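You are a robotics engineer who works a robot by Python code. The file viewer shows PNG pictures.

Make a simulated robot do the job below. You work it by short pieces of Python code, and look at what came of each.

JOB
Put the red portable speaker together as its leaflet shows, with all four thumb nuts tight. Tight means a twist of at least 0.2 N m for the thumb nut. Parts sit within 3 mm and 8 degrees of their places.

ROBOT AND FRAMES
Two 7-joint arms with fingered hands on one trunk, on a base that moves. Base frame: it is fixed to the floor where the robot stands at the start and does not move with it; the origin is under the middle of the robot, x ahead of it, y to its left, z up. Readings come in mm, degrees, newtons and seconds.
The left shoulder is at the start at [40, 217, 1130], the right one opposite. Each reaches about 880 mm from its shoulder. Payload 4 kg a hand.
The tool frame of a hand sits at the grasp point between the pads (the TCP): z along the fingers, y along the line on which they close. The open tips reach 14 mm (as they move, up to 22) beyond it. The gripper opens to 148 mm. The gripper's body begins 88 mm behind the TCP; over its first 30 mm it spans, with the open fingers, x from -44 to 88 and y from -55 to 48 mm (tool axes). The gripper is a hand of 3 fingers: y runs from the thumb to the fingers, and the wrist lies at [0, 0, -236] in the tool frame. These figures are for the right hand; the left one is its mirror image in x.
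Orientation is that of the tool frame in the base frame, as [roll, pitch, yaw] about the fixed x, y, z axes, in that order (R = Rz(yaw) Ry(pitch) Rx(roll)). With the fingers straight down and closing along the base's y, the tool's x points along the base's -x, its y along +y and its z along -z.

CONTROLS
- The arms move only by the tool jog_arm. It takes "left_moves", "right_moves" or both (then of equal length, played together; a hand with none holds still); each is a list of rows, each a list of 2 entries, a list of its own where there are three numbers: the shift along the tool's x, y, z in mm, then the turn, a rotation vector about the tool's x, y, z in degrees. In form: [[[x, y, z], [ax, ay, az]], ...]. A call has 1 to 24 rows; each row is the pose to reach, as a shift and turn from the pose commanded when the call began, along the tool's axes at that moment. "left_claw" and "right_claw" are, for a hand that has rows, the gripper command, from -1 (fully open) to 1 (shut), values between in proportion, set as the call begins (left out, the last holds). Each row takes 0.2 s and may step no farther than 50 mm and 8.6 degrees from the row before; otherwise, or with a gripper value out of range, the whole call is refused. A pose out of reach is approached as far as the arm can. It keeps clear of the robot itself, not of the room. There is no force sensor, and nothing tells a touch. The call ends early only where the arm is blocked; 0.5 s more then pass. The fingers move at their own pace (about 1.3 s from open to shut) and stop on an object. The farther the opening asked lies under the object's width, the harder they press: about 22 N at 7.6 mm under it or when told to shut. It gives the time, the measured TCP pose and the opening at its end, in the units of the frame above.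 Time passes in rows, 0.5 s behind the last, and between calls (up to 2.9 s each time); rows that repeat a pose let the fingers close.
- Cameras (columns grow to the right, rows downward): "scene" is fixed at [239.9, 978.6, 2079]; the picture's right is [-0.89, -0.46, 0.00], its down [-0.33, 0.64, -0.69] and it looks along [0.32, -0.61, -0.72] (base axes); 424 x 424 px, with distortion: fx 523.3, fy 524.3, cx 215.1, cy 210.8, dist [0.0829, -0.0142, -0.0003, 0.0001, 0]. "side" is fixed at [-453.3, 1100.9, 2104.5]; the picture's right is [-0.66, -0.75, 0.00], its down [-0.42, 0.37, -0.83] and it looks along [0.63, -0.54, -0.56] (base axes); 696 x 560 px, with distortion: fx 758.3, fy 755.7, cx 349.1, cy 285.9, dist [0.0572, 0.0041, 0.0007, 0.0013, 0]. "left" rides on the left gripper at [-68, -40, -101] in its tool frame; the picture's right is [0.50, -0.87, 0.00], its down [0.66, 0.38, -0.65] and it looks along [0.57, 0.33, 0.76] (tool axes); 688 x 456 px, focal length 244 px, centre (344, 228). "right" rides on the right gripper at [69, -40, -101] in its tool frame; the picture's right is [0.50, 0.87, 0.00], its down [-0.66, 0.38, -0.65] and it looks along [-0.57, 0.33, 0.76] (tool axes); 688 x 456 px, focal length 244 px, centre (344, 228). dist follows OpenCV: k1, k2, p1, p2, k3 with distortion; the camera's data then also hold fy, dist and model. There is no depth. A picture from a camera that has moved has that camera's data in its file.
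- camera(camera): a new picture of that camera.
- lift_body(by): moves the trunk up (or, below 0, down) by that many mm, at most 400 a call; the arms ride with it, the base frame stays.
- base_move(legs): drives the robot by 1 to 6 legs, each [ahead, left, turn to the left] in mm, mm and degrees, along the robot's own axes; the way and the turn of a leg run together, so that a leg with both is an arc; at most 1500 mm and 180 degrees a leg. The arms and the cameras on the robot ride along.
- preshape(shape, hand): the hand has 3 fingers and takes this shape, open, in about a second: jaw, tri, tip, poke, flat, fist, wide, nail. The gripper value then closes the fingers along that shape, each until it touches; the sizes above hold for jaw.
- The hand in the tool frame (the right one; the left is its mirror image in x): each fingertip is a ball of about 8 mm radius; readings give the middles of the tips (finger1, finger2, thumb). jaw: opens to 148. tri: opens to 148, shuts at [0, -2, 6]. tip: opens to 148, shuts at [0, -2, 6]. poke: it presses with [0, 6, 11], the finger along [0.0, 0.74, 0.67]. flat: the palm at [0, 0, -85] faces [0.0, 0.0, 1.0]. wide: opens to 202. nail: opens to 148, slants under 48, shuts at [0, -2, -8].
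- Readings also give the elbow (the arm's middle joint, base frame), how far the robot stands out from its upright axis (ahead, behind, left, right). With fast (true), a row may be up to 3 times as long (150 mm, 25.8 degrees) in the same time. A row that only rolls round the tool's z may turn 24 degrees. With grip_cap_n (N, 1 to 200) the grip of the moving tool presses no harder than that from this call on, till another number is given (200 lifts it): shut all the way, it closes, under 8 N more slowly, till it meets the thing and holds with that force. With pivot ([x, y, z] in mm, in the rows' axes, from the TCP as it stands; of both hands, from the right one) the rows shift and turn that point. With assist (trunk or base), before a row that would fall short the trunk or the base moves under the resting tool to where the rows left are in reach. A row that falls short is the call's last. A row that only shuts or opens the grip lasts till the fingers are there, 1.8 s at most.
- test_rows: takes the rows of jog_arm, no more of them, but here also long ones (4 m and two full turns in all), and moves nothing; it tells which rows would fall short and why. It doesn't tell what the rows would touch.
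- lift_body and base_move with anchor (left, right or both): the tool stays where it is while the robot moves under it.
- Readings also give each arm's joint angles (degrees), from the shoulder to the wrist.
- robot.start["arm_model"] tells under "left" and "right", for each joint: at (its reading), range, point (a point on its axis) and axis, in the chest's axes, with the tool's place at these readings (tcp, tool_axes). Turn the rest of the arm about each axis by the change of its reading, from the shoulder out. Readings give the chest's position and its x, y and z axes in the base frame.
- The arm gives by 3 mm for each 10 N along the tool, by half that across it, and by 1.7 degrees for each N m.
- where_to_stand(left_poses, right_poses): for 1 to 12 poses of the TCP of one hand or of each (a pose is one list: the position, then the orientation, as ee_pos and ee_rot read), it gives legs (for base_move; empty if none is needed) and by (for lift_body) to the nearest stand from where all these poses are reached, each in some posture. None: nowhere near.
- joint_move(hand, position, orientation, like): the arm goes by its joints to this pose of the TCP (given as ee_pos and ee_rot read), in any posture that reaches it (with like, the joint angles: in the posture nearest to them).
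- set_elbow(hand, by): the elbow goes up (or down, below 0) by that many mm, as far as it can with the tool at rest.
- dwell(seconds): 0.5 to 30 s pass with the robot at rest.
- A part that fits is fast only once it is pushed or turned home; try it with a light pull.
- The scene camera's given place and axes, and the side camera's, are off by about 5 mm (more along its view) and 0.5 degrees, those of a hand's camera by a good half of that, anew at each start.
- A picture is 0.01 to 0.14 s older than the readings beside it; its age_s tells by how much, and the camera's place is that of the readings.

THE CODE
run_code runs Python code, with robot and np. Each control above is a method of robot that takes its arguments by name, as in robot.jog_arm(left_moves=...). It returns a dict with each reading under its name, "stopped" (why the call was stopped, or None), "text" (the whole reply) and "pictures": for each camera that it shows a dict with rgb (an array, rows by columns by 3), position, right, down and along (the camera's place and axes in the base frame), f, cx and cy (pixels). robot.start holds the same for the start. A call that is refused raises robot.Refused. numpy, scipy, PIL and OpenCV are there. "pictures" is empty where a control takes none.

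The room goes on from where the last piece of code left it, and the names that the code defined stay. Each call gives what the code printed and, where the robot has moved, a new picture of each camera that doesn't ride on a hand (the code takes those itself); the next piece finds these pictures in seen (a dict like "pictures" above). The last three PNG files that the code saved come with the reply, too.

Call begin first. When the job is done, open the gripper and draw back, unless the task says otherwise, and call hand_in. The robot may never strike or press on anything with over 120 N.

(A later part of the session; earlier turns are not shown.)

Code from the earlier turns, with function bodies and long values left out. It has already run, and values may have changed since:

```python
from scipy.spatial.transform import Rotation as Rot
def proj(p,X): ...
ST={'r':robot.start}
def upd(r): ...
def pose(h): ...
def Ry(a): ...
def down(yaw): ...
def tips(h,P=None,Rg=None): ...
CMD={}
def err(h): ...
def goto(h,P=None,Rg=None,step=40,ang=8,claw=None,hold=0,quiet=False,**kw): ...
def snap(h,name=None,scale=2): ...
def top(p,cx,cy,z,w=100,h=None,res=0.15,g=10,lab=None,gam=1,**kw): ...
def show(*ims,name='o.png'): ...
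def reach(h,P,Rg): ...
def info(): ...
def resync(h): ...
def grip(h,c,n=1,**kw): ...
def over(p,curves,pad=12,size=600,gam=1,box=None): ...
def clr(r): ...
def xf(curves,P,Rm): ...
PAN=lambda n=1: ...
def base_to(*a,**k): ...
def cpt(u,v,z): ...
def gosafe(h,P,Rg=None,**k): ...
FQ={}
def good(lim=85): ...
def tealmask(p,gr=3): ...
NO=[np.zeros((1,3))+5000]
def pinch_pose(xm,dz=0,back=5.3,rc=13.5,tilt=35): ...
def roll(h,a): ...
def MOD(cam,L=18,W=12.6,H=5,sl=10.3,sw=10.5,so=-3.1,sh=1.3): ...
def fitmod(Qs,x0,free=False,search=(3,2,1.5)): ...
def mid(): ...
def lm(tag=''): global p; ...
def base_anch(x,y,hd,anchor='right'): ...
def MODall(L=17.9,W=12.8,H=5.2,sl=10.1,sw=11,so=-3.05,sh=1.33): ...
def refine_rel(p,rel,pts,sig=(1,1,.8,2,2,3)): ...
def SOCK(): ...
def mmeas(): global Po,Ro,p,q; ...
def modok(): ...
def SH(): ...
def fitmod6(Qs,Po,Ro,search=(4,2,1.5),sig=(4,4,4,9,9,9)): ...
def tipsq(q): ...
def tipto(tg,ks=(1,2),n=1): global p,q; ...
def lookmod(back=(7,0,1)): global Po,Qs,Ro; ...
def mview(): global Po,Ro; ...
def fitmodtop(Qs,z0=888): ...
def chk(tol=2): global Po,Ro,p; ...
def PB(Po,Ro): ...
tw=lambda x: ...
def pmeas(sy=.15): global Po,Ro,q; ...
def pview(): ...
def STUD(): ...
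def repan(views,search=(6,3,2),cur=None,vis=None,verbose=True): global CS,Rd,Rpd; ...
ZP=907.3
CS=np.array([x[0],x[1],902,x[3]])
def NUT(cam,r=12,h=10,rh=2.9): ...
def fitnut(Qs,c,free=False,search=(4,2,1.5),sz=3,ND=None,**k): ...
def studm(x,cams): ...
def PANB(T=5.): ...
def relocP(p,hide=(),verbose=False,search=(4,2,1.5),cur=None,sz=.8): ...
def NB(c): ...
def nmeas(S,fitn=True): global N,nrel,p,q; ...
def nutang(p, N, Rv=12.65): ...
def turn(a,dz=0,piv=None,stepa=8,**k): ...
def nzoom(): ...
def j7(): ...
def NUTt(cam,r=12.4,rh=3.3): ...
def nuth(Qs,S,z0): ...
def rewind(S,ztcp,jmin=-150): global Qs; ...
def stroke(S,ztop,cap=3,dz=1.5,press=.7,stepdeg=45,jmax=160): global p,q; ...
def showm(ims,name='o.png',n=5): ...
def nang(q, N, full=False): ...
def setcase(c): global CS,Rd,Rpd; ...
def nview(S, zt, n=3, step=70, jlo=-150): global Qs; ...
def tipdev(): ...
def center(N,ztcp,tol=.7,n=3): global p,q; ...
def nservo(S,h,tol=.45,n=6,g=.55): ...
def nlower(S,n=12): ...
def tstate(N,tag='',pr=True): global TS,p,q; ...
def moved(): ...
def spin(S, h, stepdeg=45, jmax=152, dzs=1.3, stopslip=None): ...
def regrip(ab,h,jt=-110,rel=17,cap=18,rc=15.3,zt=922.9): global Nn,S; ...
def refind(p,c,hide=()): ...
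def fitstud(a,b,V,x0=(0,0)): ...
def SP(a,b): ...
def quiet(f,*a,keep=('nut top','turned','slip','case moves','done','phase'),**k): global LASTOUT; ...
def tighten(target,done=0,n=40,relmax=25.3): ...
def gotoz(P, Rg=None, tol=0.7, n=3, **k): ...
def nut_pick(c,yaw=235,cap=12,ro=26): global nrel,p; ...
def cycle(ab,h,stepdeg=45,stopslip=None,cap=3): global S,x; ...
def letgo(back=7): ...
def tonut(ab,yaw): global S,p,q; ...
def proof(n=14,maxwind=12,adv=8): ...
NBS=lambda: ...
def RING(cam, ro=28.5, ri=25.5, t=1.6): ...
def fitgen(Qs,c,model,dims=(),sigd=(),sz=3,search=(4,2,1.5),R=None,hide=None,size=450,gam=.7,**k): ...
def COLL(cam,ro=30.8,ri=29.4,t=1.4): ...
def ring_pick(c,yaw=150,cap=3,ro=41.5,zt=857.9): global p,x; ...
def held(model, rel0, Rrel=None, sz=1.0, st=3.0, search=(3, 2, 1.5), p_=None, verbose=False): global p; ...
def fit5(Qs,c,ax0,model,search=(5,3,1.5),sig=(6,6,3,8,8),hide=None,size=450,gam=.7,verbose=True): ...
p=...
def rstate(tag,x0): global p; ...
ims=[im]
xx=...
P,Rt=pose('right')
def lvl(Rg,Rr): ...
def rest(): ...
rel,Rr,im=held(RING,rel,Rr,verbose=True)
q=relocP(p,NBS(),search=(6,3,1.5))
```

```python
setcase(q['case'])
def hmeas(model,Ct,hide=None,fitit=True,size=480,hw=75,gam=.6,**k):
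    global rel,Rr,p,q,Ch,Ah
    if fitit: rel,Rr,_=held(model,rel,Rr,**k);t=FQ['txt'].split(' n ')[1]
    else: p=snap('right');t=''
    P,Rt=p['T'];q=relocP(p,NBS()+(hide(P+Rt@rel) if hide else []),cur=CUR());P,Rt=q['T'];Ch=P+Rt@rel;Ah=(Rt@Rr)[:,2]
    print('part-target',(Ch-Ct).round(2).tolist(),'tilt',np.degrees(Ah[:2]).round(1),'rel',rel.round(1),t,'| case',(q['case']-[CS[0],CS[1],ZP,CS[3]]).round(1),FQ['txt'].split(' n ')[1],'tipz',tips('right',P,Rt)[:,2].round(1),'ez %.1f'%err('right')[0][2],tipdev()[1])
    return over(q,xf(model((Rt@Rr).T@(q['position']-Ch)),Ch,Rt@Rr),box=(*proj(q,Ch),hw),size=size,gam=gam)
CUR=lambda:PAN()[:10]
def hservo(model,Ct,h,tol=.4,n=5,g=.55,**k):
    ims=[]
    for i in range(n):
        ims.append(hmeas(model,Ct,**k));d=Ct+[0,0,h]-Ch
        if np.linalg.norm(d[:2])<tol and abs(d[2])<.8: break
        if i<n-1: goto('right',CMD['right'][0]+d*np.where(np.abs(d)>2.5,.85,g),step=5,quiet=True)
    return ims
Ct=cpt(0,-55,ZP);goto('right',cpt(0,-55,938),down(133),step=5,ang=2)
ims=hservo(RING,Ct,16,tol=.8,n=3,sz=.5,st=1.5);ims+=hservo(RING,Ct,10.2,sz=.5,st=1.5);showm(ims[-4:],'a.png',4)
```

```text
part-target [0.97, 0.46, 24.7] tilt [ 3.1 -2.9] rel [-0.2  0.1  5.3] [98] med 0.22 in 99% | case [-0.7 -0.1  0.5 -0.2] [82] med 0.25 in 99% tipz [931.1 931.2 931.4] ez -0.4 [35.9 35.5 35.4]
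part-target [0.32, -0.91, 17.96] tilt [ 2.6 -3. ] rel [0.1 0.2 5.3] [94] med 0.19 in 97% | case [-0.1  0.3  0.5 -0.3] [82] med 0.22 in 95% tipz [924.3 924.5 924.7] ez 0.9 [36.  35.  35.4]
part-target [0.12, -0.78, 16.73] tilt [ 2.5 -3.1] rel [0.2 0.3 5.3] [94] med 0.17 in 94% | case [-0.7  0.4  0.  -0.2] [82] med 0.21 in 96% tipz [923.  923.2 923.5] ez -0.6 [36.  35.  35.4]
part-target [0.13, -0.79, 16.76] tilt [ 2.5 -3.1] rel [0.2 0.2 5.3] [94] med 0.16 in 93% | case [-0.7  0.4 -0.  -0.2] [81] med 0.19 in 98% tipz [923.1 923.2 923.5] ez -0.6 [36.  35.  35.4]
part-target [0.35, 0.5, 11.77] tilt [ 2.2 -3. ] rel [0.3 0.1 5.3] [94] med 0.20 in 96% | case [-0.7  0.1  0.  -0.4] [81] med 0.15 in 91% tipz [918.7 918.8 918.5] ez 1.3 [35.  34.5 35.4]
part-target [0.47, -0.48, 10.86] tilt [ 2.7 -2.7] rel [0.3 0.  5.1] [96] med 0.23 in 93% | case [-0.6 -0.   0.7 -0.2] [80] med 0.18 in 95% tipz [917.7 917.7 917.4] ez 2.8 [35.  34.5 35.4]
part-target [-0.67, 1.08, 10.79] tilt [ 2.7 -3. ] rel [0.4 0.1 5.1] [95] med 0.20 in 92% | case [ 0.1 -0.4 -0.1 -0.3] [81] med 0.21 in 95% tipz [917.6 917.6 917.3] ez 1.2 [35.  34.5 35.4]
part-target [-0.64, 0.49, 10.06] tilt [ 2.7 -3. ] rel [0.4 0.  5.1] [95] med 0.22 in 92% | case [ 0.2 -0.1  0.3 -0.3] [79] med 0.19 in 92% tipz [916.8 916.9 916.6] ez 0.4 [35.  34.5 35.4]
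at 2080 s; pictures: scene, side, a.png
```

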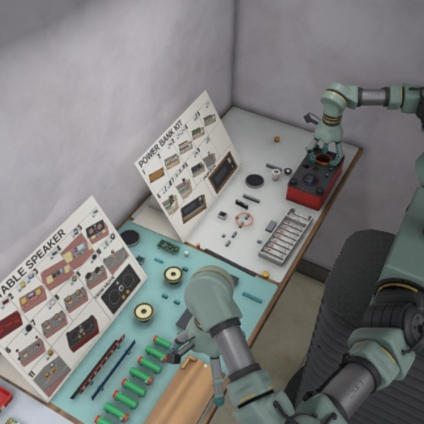

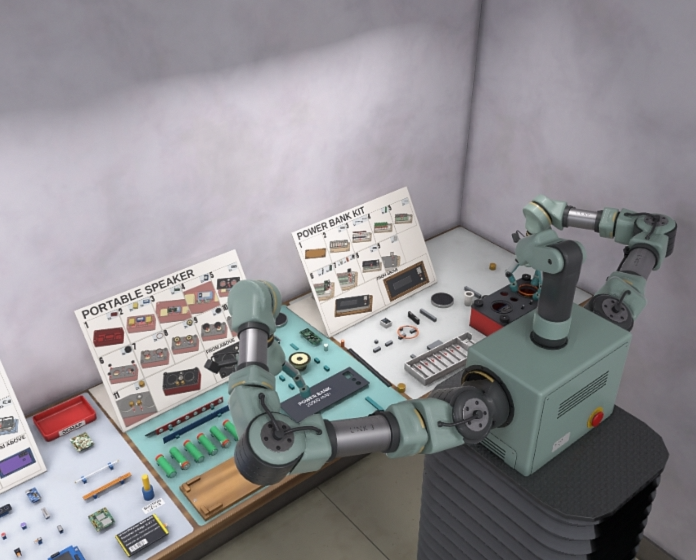

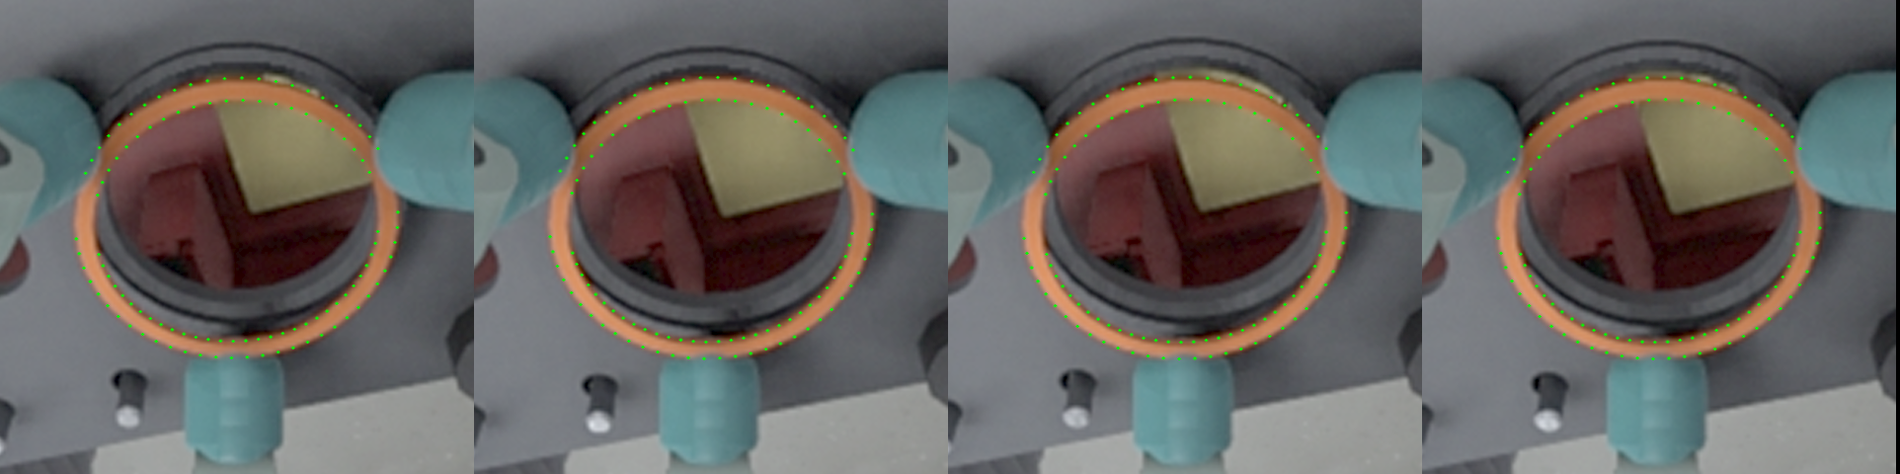

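```python
ims=hservo(RING,Ct,9.6,tol=.45,n=4,g=.45,sz=.5,st=1.5)
if np.linalg.norm((Ch-Ct)[:2])<.9:
    grip('right',clr(42),2);goto('right',CMD['right'][0]+[0,0,18],step=6);p=snap('right');q=relocP(p,NBS(),cur=CUR()[:4]+CUR()[6:])
    xx,im=fit5([q],Ct+[0,0,1.5],[0,0],RING,sig=(3,3,1,3,3));print(xx[:3]-Ct,xx[3:]);show(over(q,NO,box=(*proj(q,Ct),62),size=800,gam=.5),top(q,Ct[0],Ct[1],ZP+1.5,76,res=.1,g=50,gam=.5),name='a.png')
```

```text
part-target [-0.64, 0.52, 10.07] tilt [ 2.7 -3. ] rel [0.4 0.  5.1] [95] med 0.23 in 92% | case [ 0.2 -0.1  0.3 -0.3] [82] med 0.18 in 91% tipz [916.8 916.9 916.6] ez 0.4 [35.  34.5 35.4]
part-target [1.76, -0.44, 9.69] tilt [ 2.6 -6.4] rel [ 1.3 -0.6  4.9] [75] med 0.42 in 93% | case [-0.6 -0.1  0.2 -0.3] [84] med 0.17 in 90% tipz [916.2 916.9 915.9] ez -0.5 [34.2 33.4 33.8]
part-target [2.61, -0.11, 9.91] tilt [ 0.  -5.3] rel [ 2.  -1.3  5.4] [56] med 0.30 in 82% | case [-1.1 -0.4 -0.5 -0.2] [87] med 0.15 in 98% tipz [916.9 917.6 917.5] ez 0.1 [31.5 31.6 32.8]
part-target [0.28, -1.41, 9.46] tilt [-2.8 -5.2] rel [ 3.8 -0.8  5.6] [53] med 0.34 in 92% | case [-0.2 -0.5 -0.  -0.2] [79] med 0.13 in 96% tipz [916.6 915.9 916.4] ez 0.9 [31.5 33.4 34.1]
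at 2082 s; pictures: scene, side
```

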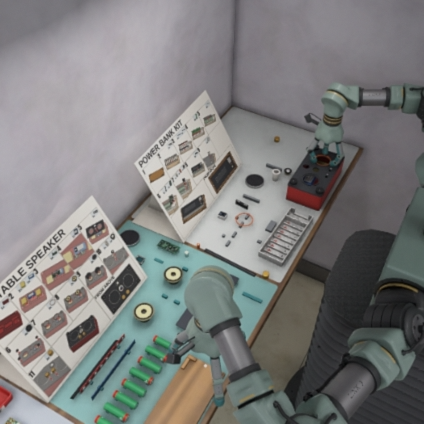

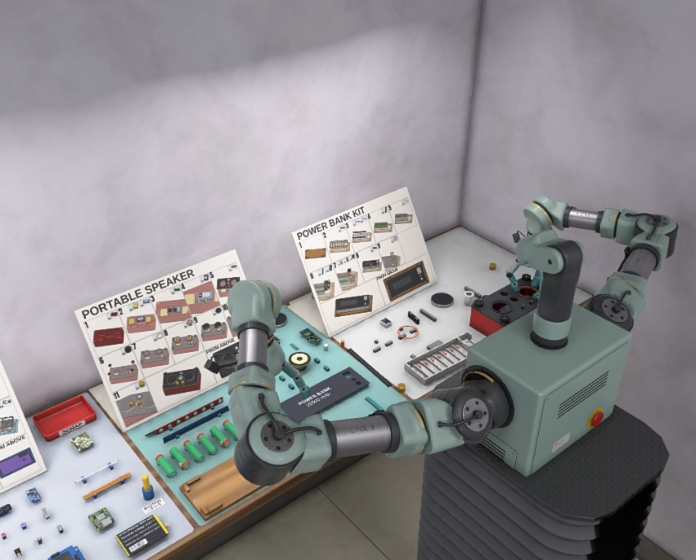

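```python
p=snap('right');print(tipdev());show(*ims,name='a.png');show(over(p,NO,box=(344,190,90,75),size=1000,gam=.5),name='b.png')
```

```text
(array([-0.5, -0.4, -0.8]), array([31.5, 33.4, 34.1]), array([5.7, 6.3, 6. ]))
at 2082 s; pictures: a.png, b.png
```

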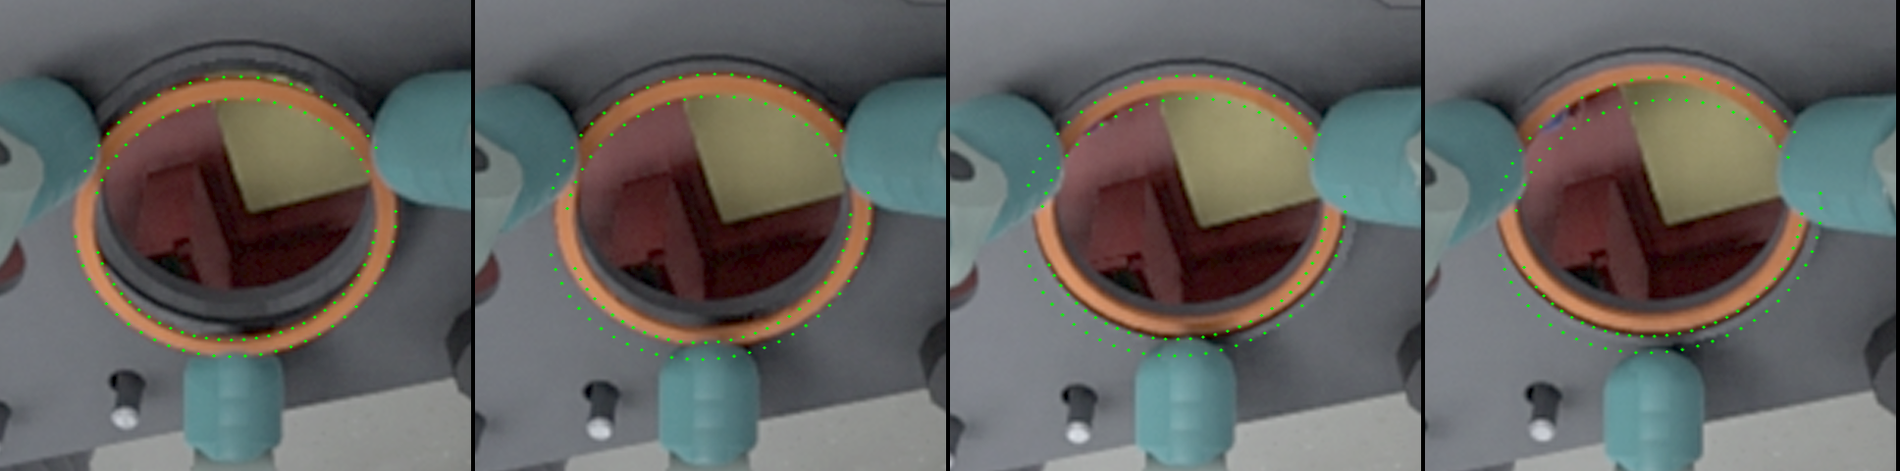

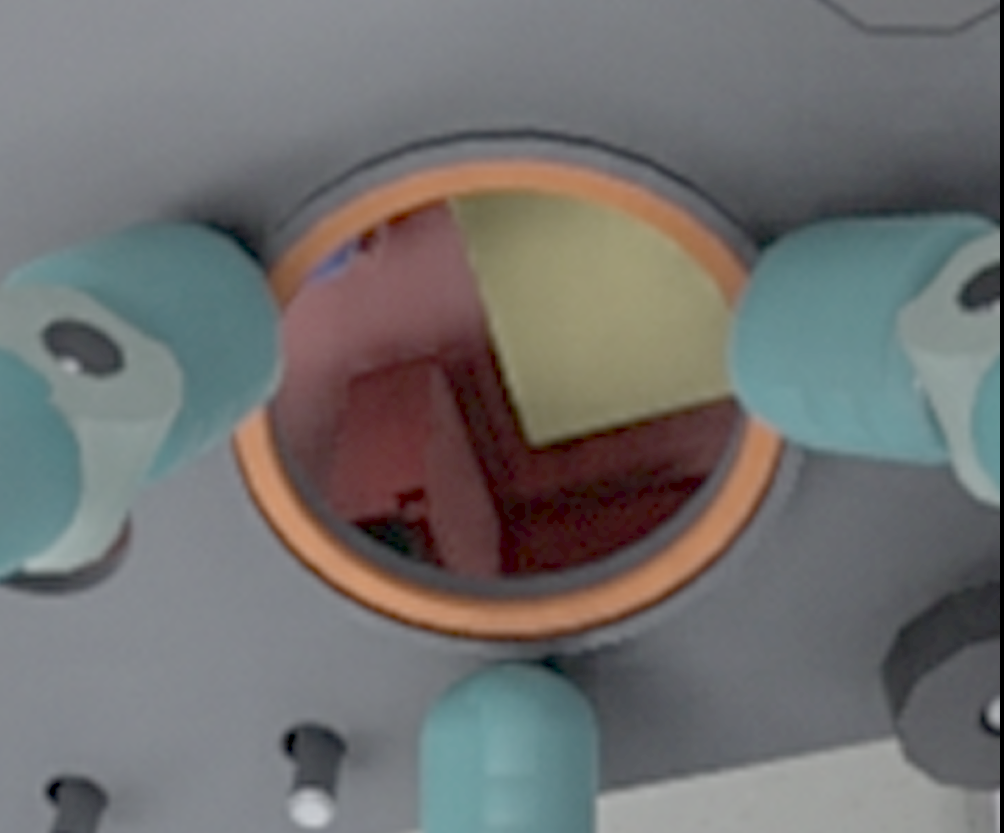

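```python
goto('right',CMD['right'][0]+[0,0,3],quiet=True);grip('right',clr(42),2);goto('right',CMD['right'][0]+[0,0,22],step=6)
def look3(Ct,z=948,yaws=(133,30,230),r=55,cur=None,hide=()):
    V=[]
    for yw in yaws:
        gosafe('right',[Ct[0],Ct[1],z],down(yw),claw=clr(r));v=relocP(snap('right'),NBS()+list(hide),cur=cur);tealmask(v);V.append(v)
    print('case',np.mean([v['case'] for v in V],0));return V
V=look3(Ct,cur=PAN()[:4]+PAN()[4:5]+PAN()[6:10])
xx,im=fit5(V,Ct+[0,0,1.5],[0,0],RING,sig=(3,3,1,3,3));print(xx[:3]-Ct,xx[3:]);show(*[top(v,Ct[0],Ct[1],ZP+1.5,76,res=.12,g=50,gam=.5) for v in V],name='a.png')
```

```text
case [ 541.9 -349.   907.5   -0.5]
fit [541.91, -404.1, 909.45, 0.38, -0.09] n [104, 104, 104] med 0.23 in 97%
[ 0.3 -0.1  2.2] [ 0.4 -0.1]
at 2095 s; pictures: scene, side, a.png
```

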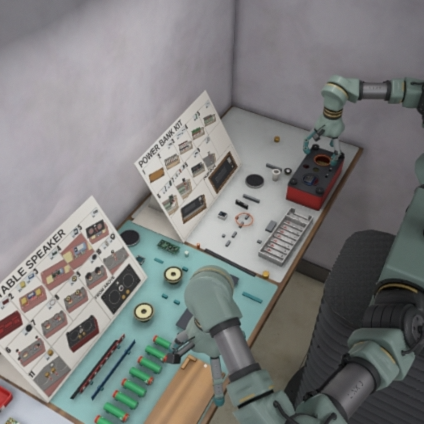

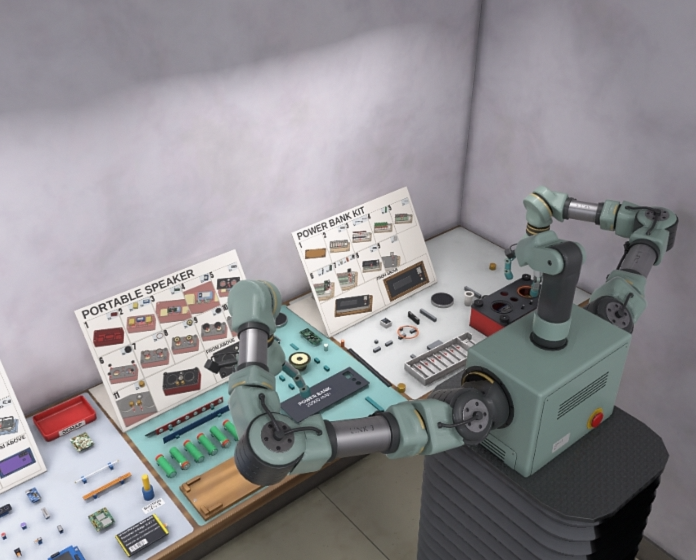

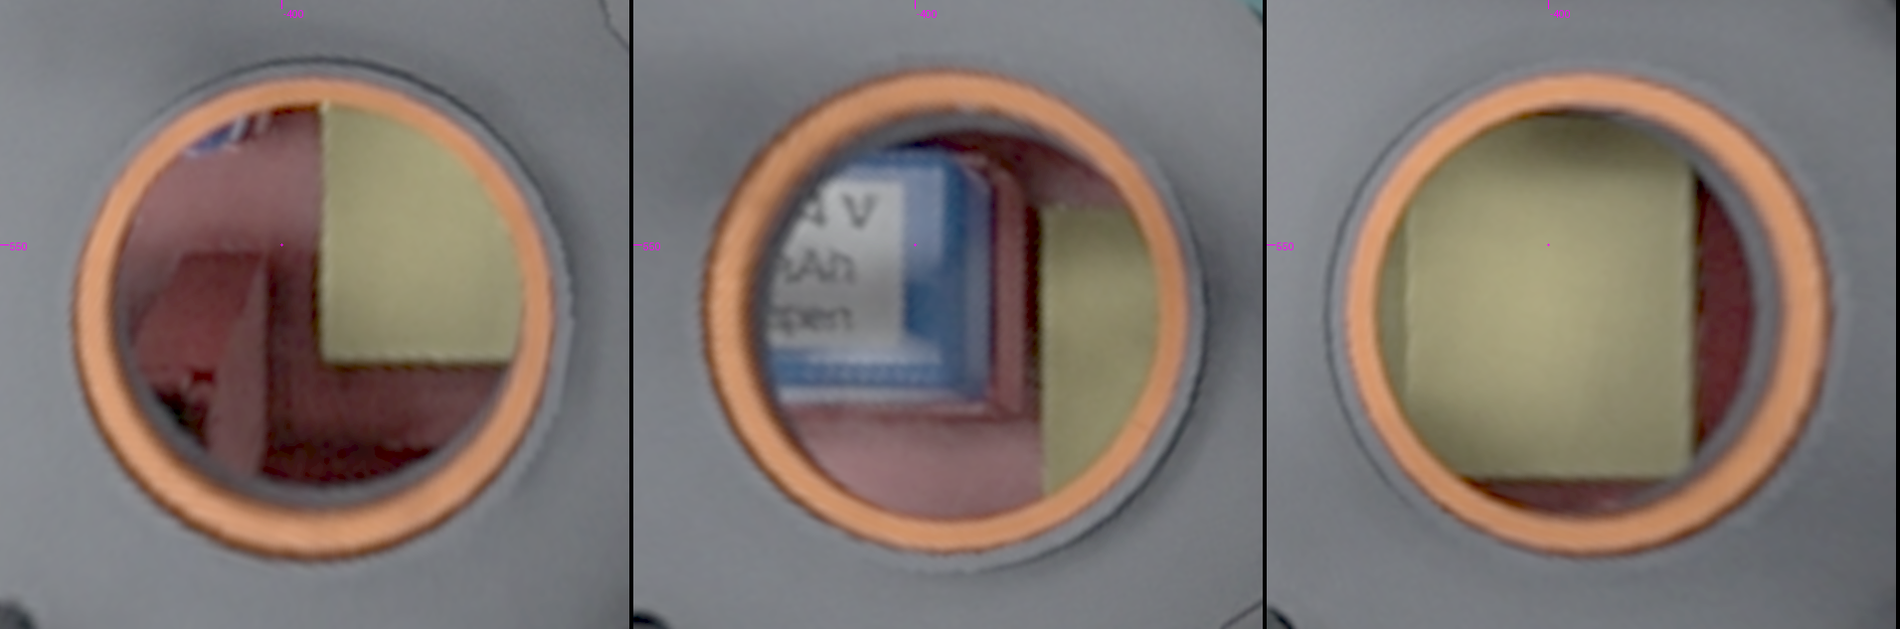

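```python
gosafe('right',[600,-200,950],down(152),claw=clr(40.5));gosafe('right',[678.3,-78,900],down(152));goto('right',[678.3,-78,880],step=10);grip('right',clr(40.5),2,grip_cap_n=1.5)
p=snap('right');tealmask(p);x,ims=fitgen([p],[678.3,-78,850.8],RING,sz=.3,search=(6,3,2));good(85)
gotoz([x[0],x[1],866],step=8);p=snap('right');tealmask(p);x,ims=fitgen([p],x,RING,sz=.3,search=(3,2));im0=over(p,NO,box=(344,180,150,110),size=620,gam=.8)
print(gotoz([x[0],x[1],858],step=3,tol=.6));e0=err('right')[0][2]
for k in range(6):
    p=snap('right');tealmask(p);x,ims=fitgen([p],x,RING,sz=.5,search=(3,2),verbose=False);d=x[:3]-p['T'][0]
    print('cmd %.1f'%CMD['right'][0][2],'tips',tips('right')[:,2],'ez %.1f'%err('right')[0][2],'ring-tcp',d.round(2),FQ['in'])
    if (d[2]>-5.7 and np.linalg.norm(d[:2])<.8) or err('right')[0][2]-e0>2: break
    goto('right',CMD['right'][0]+[d[0]*.5,d[1]*.5,-.7*(d[2]<=-5.7)],quiet=True)
show(im0,over(p,NO,box=(344,180,150,110),size=620,gam=.8),name='a.png')
```

```text
fit [678.4, -77.84, 850.86] n [104] med 0.16 in 100%
fit [678.2, -77.73, 850.97] n [104] med 0.17 in 100%
[-1.3  0.2  1.1]
cmd 857.9 tips [852.6 853.1 852.5] ez 1.2 ring-tcp [-0.2 -0.4 -7. ] 99.0
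cmd 857.2 tips [849.8 850.3 849.7] ez -0.9 ring-tcp [-0.1 -0.7 -5.7] 100.0
cmd 856.5 tips [849.5 850.  849.4] ez -0.5 ring-tcp [ 0.1 -0.9 -5.4] 100.0
cmd 856.5 tips [849.4 849.9 849.3] ez -0.6 ring-tcp [ 0.3 -0.7 -5.4] 100.0
at 2110 s; pictures: scene, side, a.png
```

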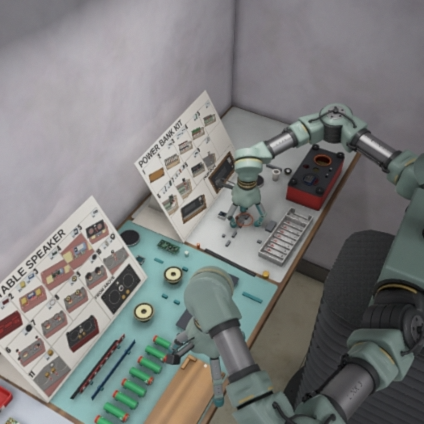

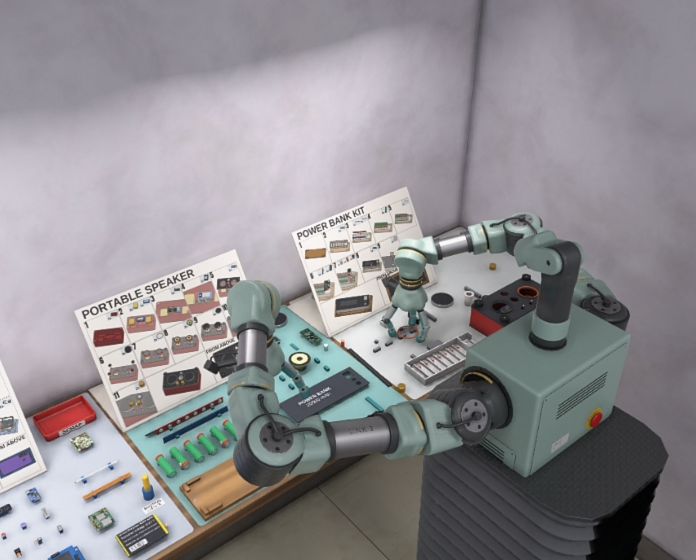

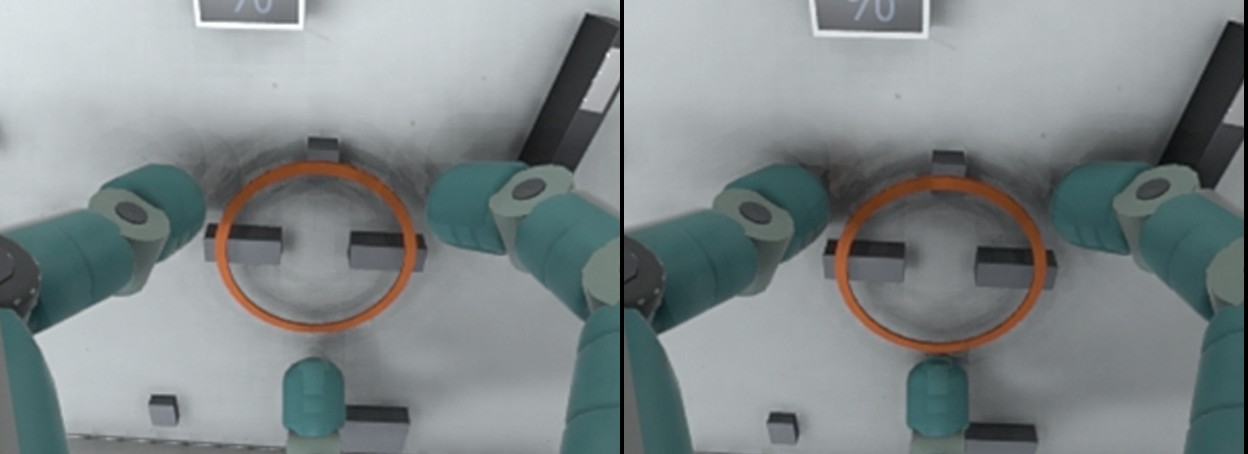

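```python
goto('right',CMD['right'][0]+[0,0,.5],quiet=True);xx,im=rstate('open',np.r_[x[:3],0,0]);ims=[im]
grip('right',clr(34),4,grip_cap_n=1.5);xx,im=rstate('closed',xx);ims.append(im)
goto('right',CMD['right'][0]+[0,0,3.5],quiet=True);xx,im=rstate('lift',xx+[0,0,2.5,0,0]);ims.append(im)
upd(robot.dwell(seconds=2));xx,im=rstate('wait',xx);ims.append(im);show(*ims,name='a.png')
```

```text
open t 2111.0 ring [678.4 -77.8 851.1  -0.    0.4] rel [ 0.1 -0.   6. ] delta [0.6 0.7 0.6] r [40.5 40.3 40.1] [104] med 0.19 in 100%
closed t 2112.5 ring [677.2 -78.7 850.9  -0.2  -0.4] rel [-0.4  1.1  6.2] delta [2.1 0.9 1.9] r [34.4 36.3 34.2] [99] med 0.19 in 100%
lift t 2113.1 ring [677.2 -78.6 853.5  -0.6  -0.6] rel [-0.4  1.1  6.4] delta [1.  0.2 1.2] r [34.4 36.3 34.2] [100] med 0.19 in 100%
wait t 2115.1 ring [677.2 -78.3 853.6  -0.6  -0.5] rel [-0.5  1.1  6.4] delta [1.3 0.4 1.5] r [34.4 36.3 34.2] [100] med 0.20 in 100%
at 2115 s; pictures: scene, side, a.png
```

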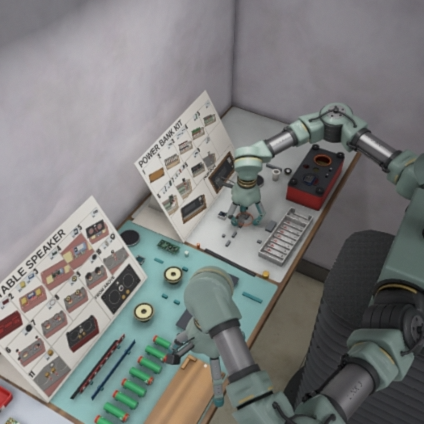

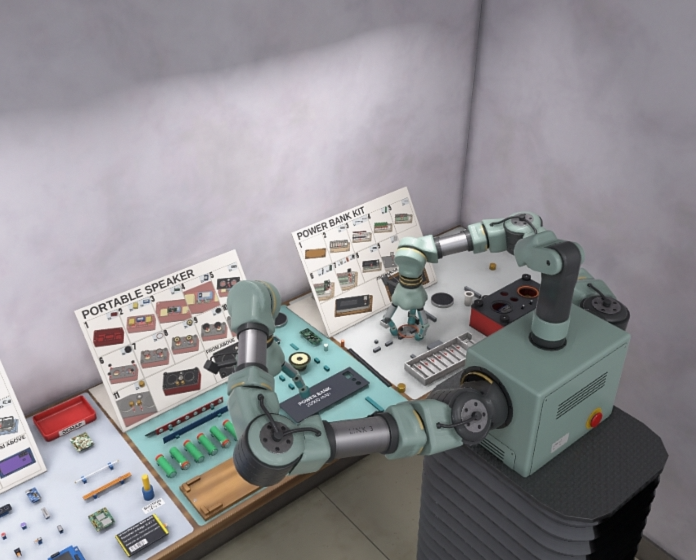

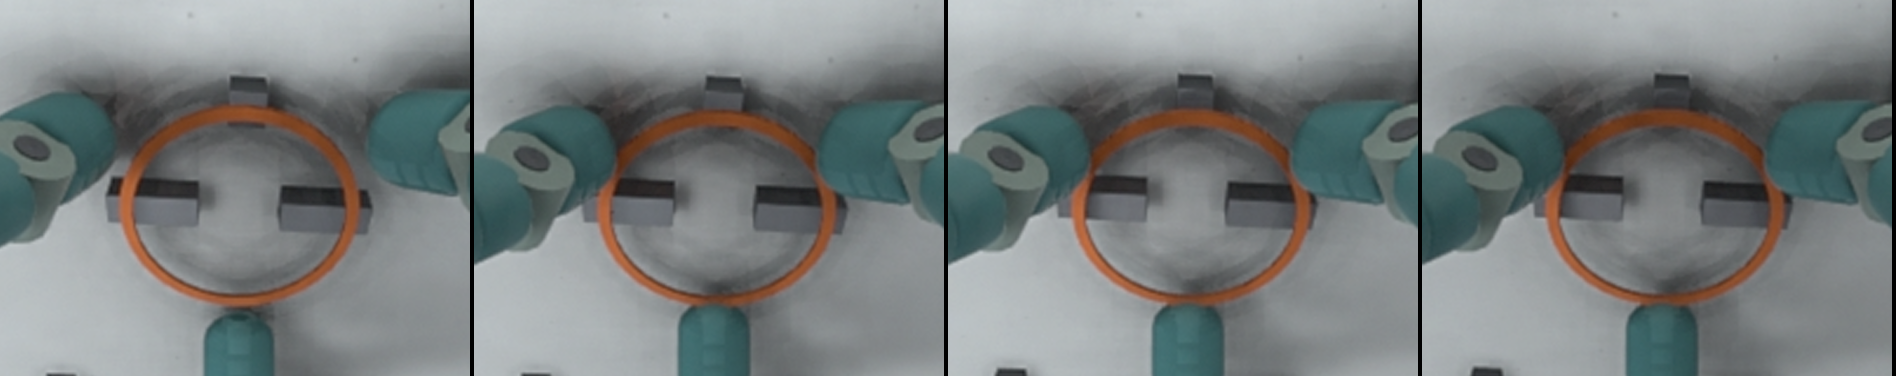

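```python
P,Rt=pose('right');rel=Rt.T@(xx[:3]-P);Rr=Rt.T@Rot.from_rotvec(np.radians([xx[3],xx[4],0])).as_matrix()
goto('right',CMD['right'][0]+[0,0,12],step=4);rel,Rr,im=held(RING,rel,Rr,verbose=True);good(90)
gosafe('right',[655,-130,910],down(160),step=10,ang=3);rel,Rr,im=held(RING,rel,Rr,verbose=True);good(90)
Ct=cpt(0,55,ZP);gosafe('right',[625,-190,948],down(167),step=12,ang=3);gosafe('right',cpt(0,55,948),step=12,ang=3)
goto('right',cpt(0,55,938),step=5)
CUR=lambda:PAN()[:5]+PAN()[6:10]
ims=hservo(RING,Ct,16,tol=.8,n=3,sz=.5,st=1.5);ims+=hservo(RING,Ct,10.8,tol=.5,sz=.5,st=1.5);showm(ims[-4:],'a.png',4)
```

```text
rel [-0.48, 1.17, 6.49] tilt(world x,y) [-0.5  0.4] [100] med 0.23 in 100% [34.4 36.3 34.2]
rel [-0.34, 1.08, 6.22] tilt(world x,y) [-0.5  0.2] [100] med 0.23 in 100% [34.4 36.3 34.2]
part-target [-1.18, -1.31, 25.66] tilt [-1.4  0.1] rel [-0.4  1.   6.1] [100] med 0.18 in 98% | case [ 0.5  0.3 -0.6 -0.1] [60] med 0.16 in 98% tipz [934.  932.  933.5] ez 1.0 [34.4 36.3 34.2]
part-target [0.03, -0.47, 17.43] tilt [-1.5 -0. ] rel [-0.4  1.   6. ] [100] med 0.18 in 98% | case [ 0.   0.  -0.5 -0.1] [65] med 0.18 in 95% tipz [925.7 923.8 925.3] ez 1.7 [34.4 36.3 34.2]
part-target [-0.17, 0.07, 16.41] tilt [-1.7  0. ] rel [-0.4  1.   6. ] [100] med 0.21 in 98% | case [ 0.2 -0.1 -0.4 -0.1] [64] med 0.15 in 95% tipz [924.6 922.6 924.2] ez 0.5 [34.4 36.3 34.2]
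part-target [-0.14, 0.07, 16.48] tilt [-1.7 -0. ] rel [-0.4  1.   5.9] [100] med 0.21 in 98% | case [ 0.2 -0.1 -0.4 -0.1] [64] med 0.14 in 95% tipz [924.6 922.6 924.2] ez 0.5 [34.4 36.3 34.2]
part-target [0.25, -0.16, 11.81] tilt [-1.7 -0.2] rel [-0.3  1.   5.8] [100] med 0.20 in 100% | case [ 0.1  0.1 -0.6 -0.1] [66] med 0.15 in 94% tipz [919.9 917.9 919.5] ez 0.1 [34.4 36.3 34.2]
part-target [0.15, -0.18, 11.78] tilt [-1.9 -0.2] rel [-0.3  1.   5.8] [100] med 0.20 in 100% | case [ 0.1  0.2 -0.8 -0.1] [66] med 0.15 in 92% tipz [919.8 917.8 919.4] ez 0.7 [34.4 36.3 34.2]
part-target [0.0, 0.26, 11.63] tilt [-2.  -0.2] rel [-0.3  1.   5.7] [100] med 0.21 in 99% | case [ 0.1 -0.  -1.  -0.1] [67] med 0.13 in 91% tipz [919.6 917.6 919.2] ez 1.0 [34.4 36.3 34.2]
part-target [-0.01, 0.34, 11.6] tilt [-2.  -0.2] rel [-0.3  1.   5.7] [100] med 0.21 in 99% | case [ 0.2 -0.1 -1.2 -0.1] [67] med 0.17 in 93% tipz [919.5 917.5 919.1] ez 1.5 [34.4 36.3 34.2]
at 2128 s; pictures: scene, side, a.png
```

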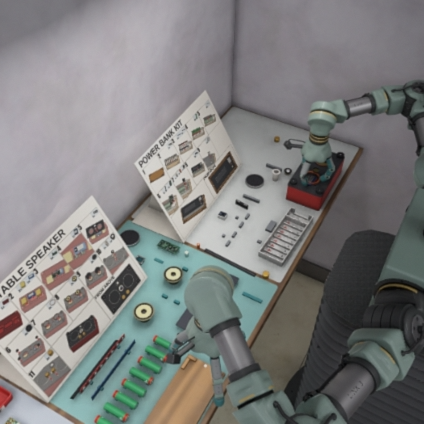

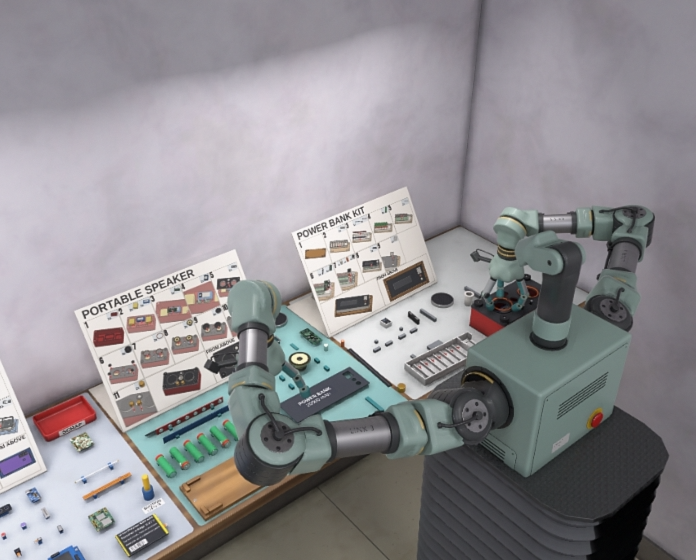

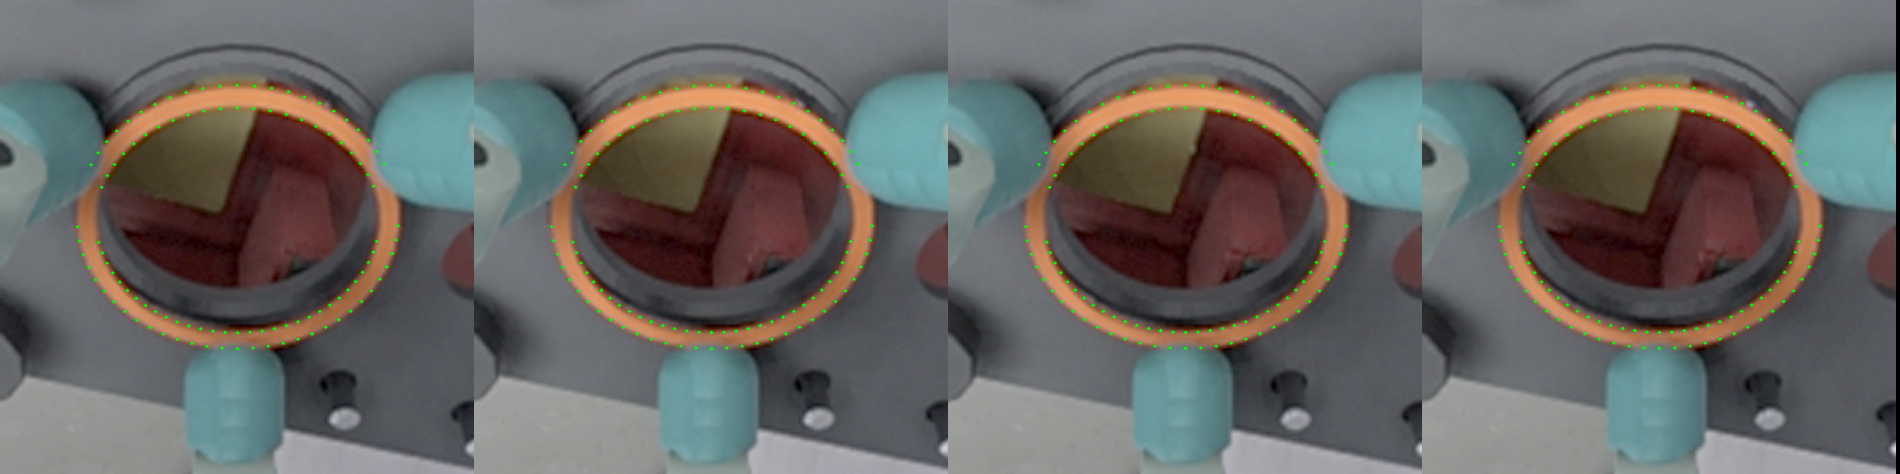

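```python
grip('right',clr(42),2);goto('right',CMD['right'][0]+[0,0,22],step=6)
CUR=lambda:PAN()[:4]+PAN()[6:10]
V=look3(Ct,yaws=(167,60,250),cur=CUR())
xx,im=fit5(V,Ct+[0,0,2],[0,0],RING,sig=(3,3,1,3,3));print(xx[:3]-Ct,xx[3:]);show(*[top(v,Ct[0],Ct[1],ZP+1.5,76,res=.12,g=50,gam=.5) for v in V],name='a.png')
```

```text
case [ 541.9 -349.   907.2   -0.5]
fit [542.0, -293.63, 909.58, 0.26, -0.42] n [104, 104, 104] med 0.20 in 100%
[-0.3  0.3  2.3] [ 0.3 -0.4]
at 2140 s; pictures: scene, side, a.png
```

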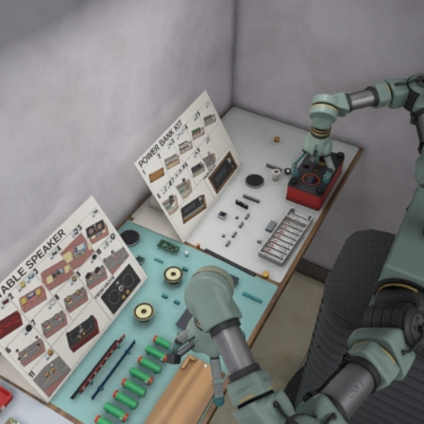

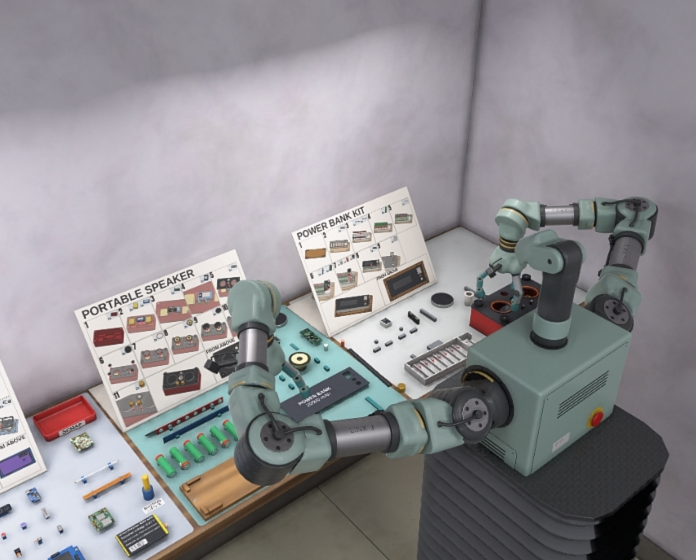

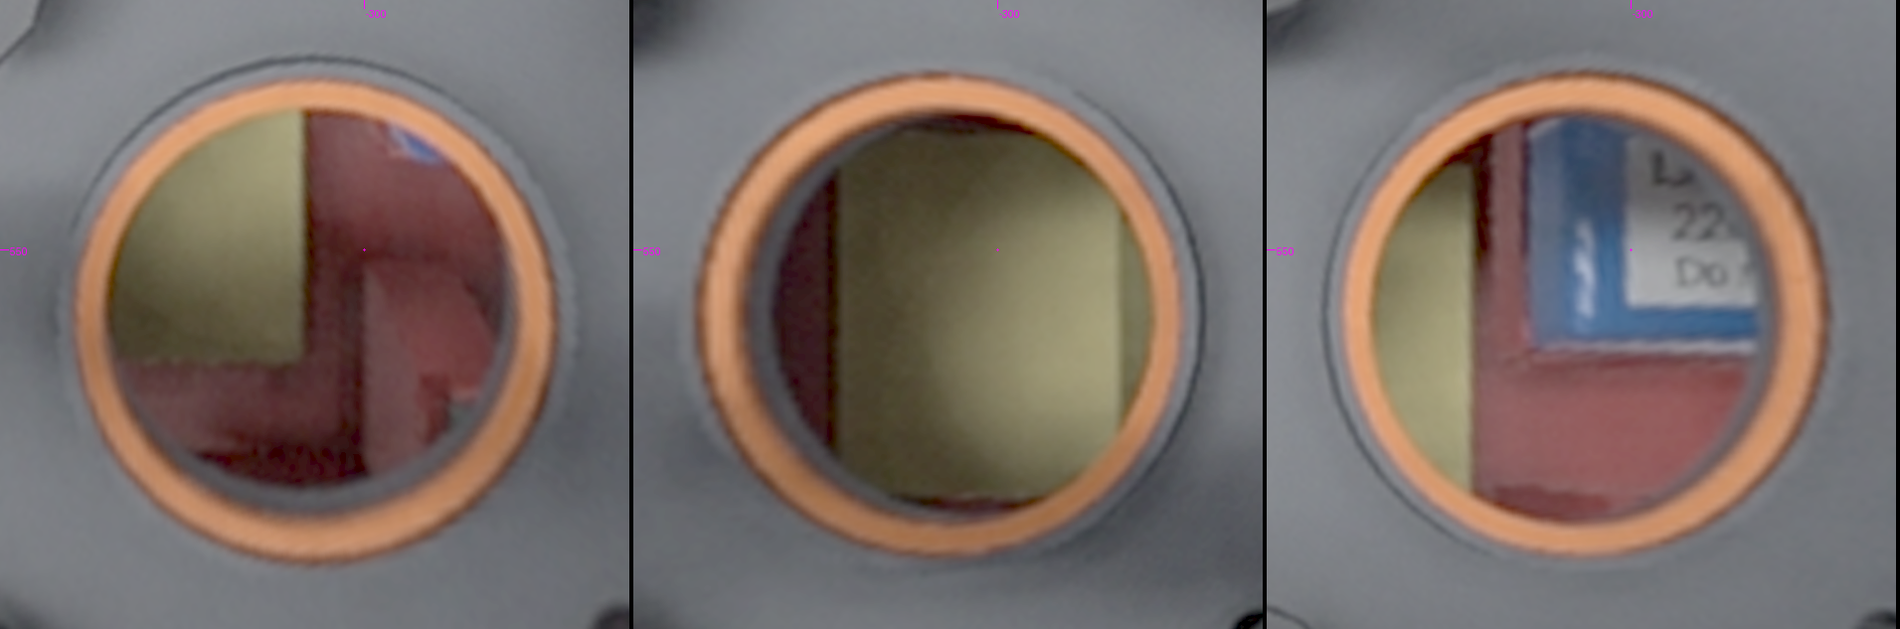

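```python
gosafe('right',[520,-200,1010],down(200),claw=clr(70));base_to(150,190,20);resync('right');resync('left');info()
gosafe('right',[700,290,990],down(300));pA=snap('right');info()
show(top(pA,765,295,865,300,200,res=.25,g=20,gam=.8),pA['rgb'],name='a.png')
```

```text
base [146.5 186.4  20.2] out [480.0, 276.0, 635.0, 586.0] err [2.3 1.8 0.4] [ 5.   2.3 -0.1]
left [325.4, 709.6, 1089.2] [179.0, 0.1, -59.9] q [141.2, 75.7, -114.9, 111.9, -123.0, 140.6, -7.5] el [69.3, 754.6, 1226.7] open 147.6
right [617.1, 53.8, 1012.0] [179.9, 0.0, 40.8] q [121.0, 58.6, -109.1, 121.9, -106.9, 107.2, -84.5] el [539.6, -216.9, 1248.5] open 124.4
[146.6, 186.4, 20.2] [481.0, 276.0, 636.0, 585.0] [150.6, 187.0, 1145.4]
left [325.1, 709.4, 1089.7] [179.0, 0.0, -60.0] q [141.4, 75.7, -114.8, 112.2, -123.0, 140.8, -7.3] el [64.2, 756.0, 1233.1] open 147.6
right [700.5, 290.7, 991.3] [179.9, -0.1, 120.1] q [110.2, 19.4, -109.0, 80.8, -99.1, 97.9, -163.0] el [605.8, 22.3, 1259.3] open 124.4
[146.6, 186.4, 20.2] [616.0, 276.0, 637.0, 386.0] [150.3, 189.3, 1144.9]
at 2154 s; pictures: scene, side, a.png
```

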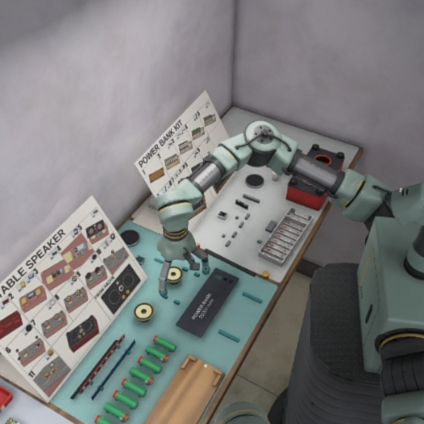

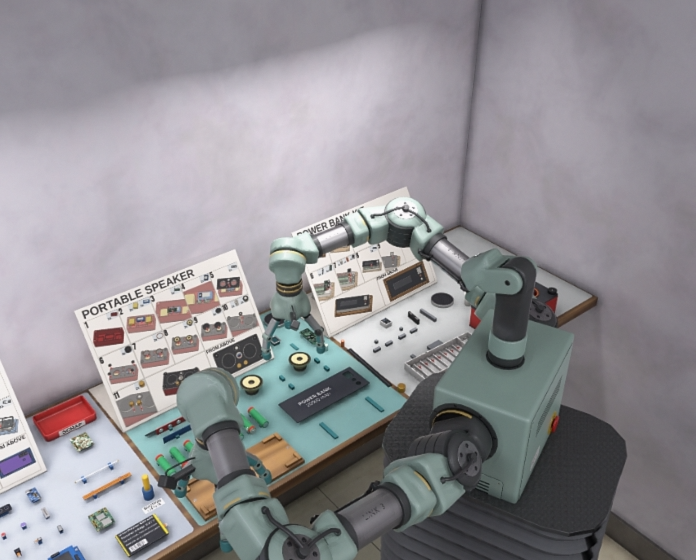

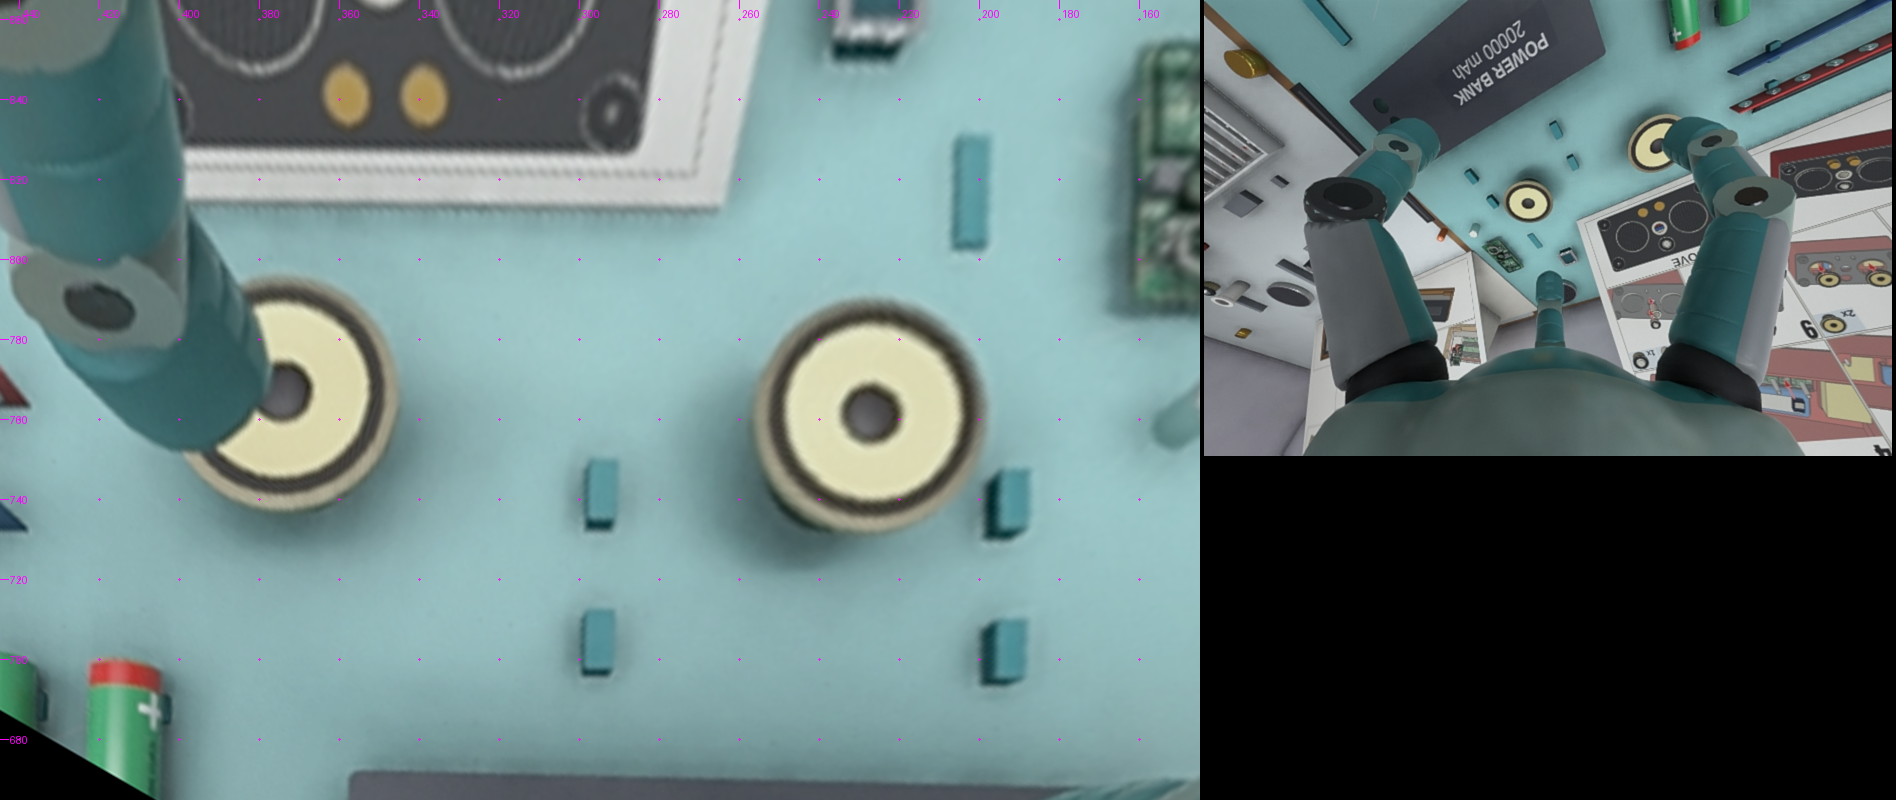

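```python
gosafe('right',[660,330,1000],down(150),claw=-1);gosafe('right',[660,330,1000],down(-20));L=[]
for P in ([740,440,1005],[735,330,975],[720,520,1000]):
    Rg=Ry(-18)@down(-25)
    if reach('right',P,Rg): gosafe('right',P,Rg);L.append(snap('right'))
info();showm([l['rgb'] for l in L],'a.png',3)
```

```text
right hand would fall short: row 4 (row 4: joint 2 at its end (1 is at the shoulder); short by 13.0 mm and 0.0 degrees; no clear posture reaches the last pose from here; it does with the base 100.0 mm ahead and 0.0 to the left; it does with the tool turned by [13.0, -6.0, 4.0] degrees about the base axes; with assist the robot looks for a place from which the rows are in reach)
left [324.6, 710.3, 1089.1] [179.0, 0.0, -59.9] q [139.5, 76.2, -113.0, 112.5, -123.7, 141.1, -7.3] el [65.5, 756.6, 1227.7] open 147.6
right [736.5, 329.9, 976.8] [172.1, 16.3, 153.9] q [92.9, 16.3, -84.2, 84.3, -146.0, 118.1, 161.7] el [621.1, 51.3, 1168.3] open 147.3
[146.6, 186.4, 20.2] [691.0, 276.0, 638.0, 355.0] [150.3, 189.6, 1148.4]
at 2169 s; pictures: scene, side, a.png
```

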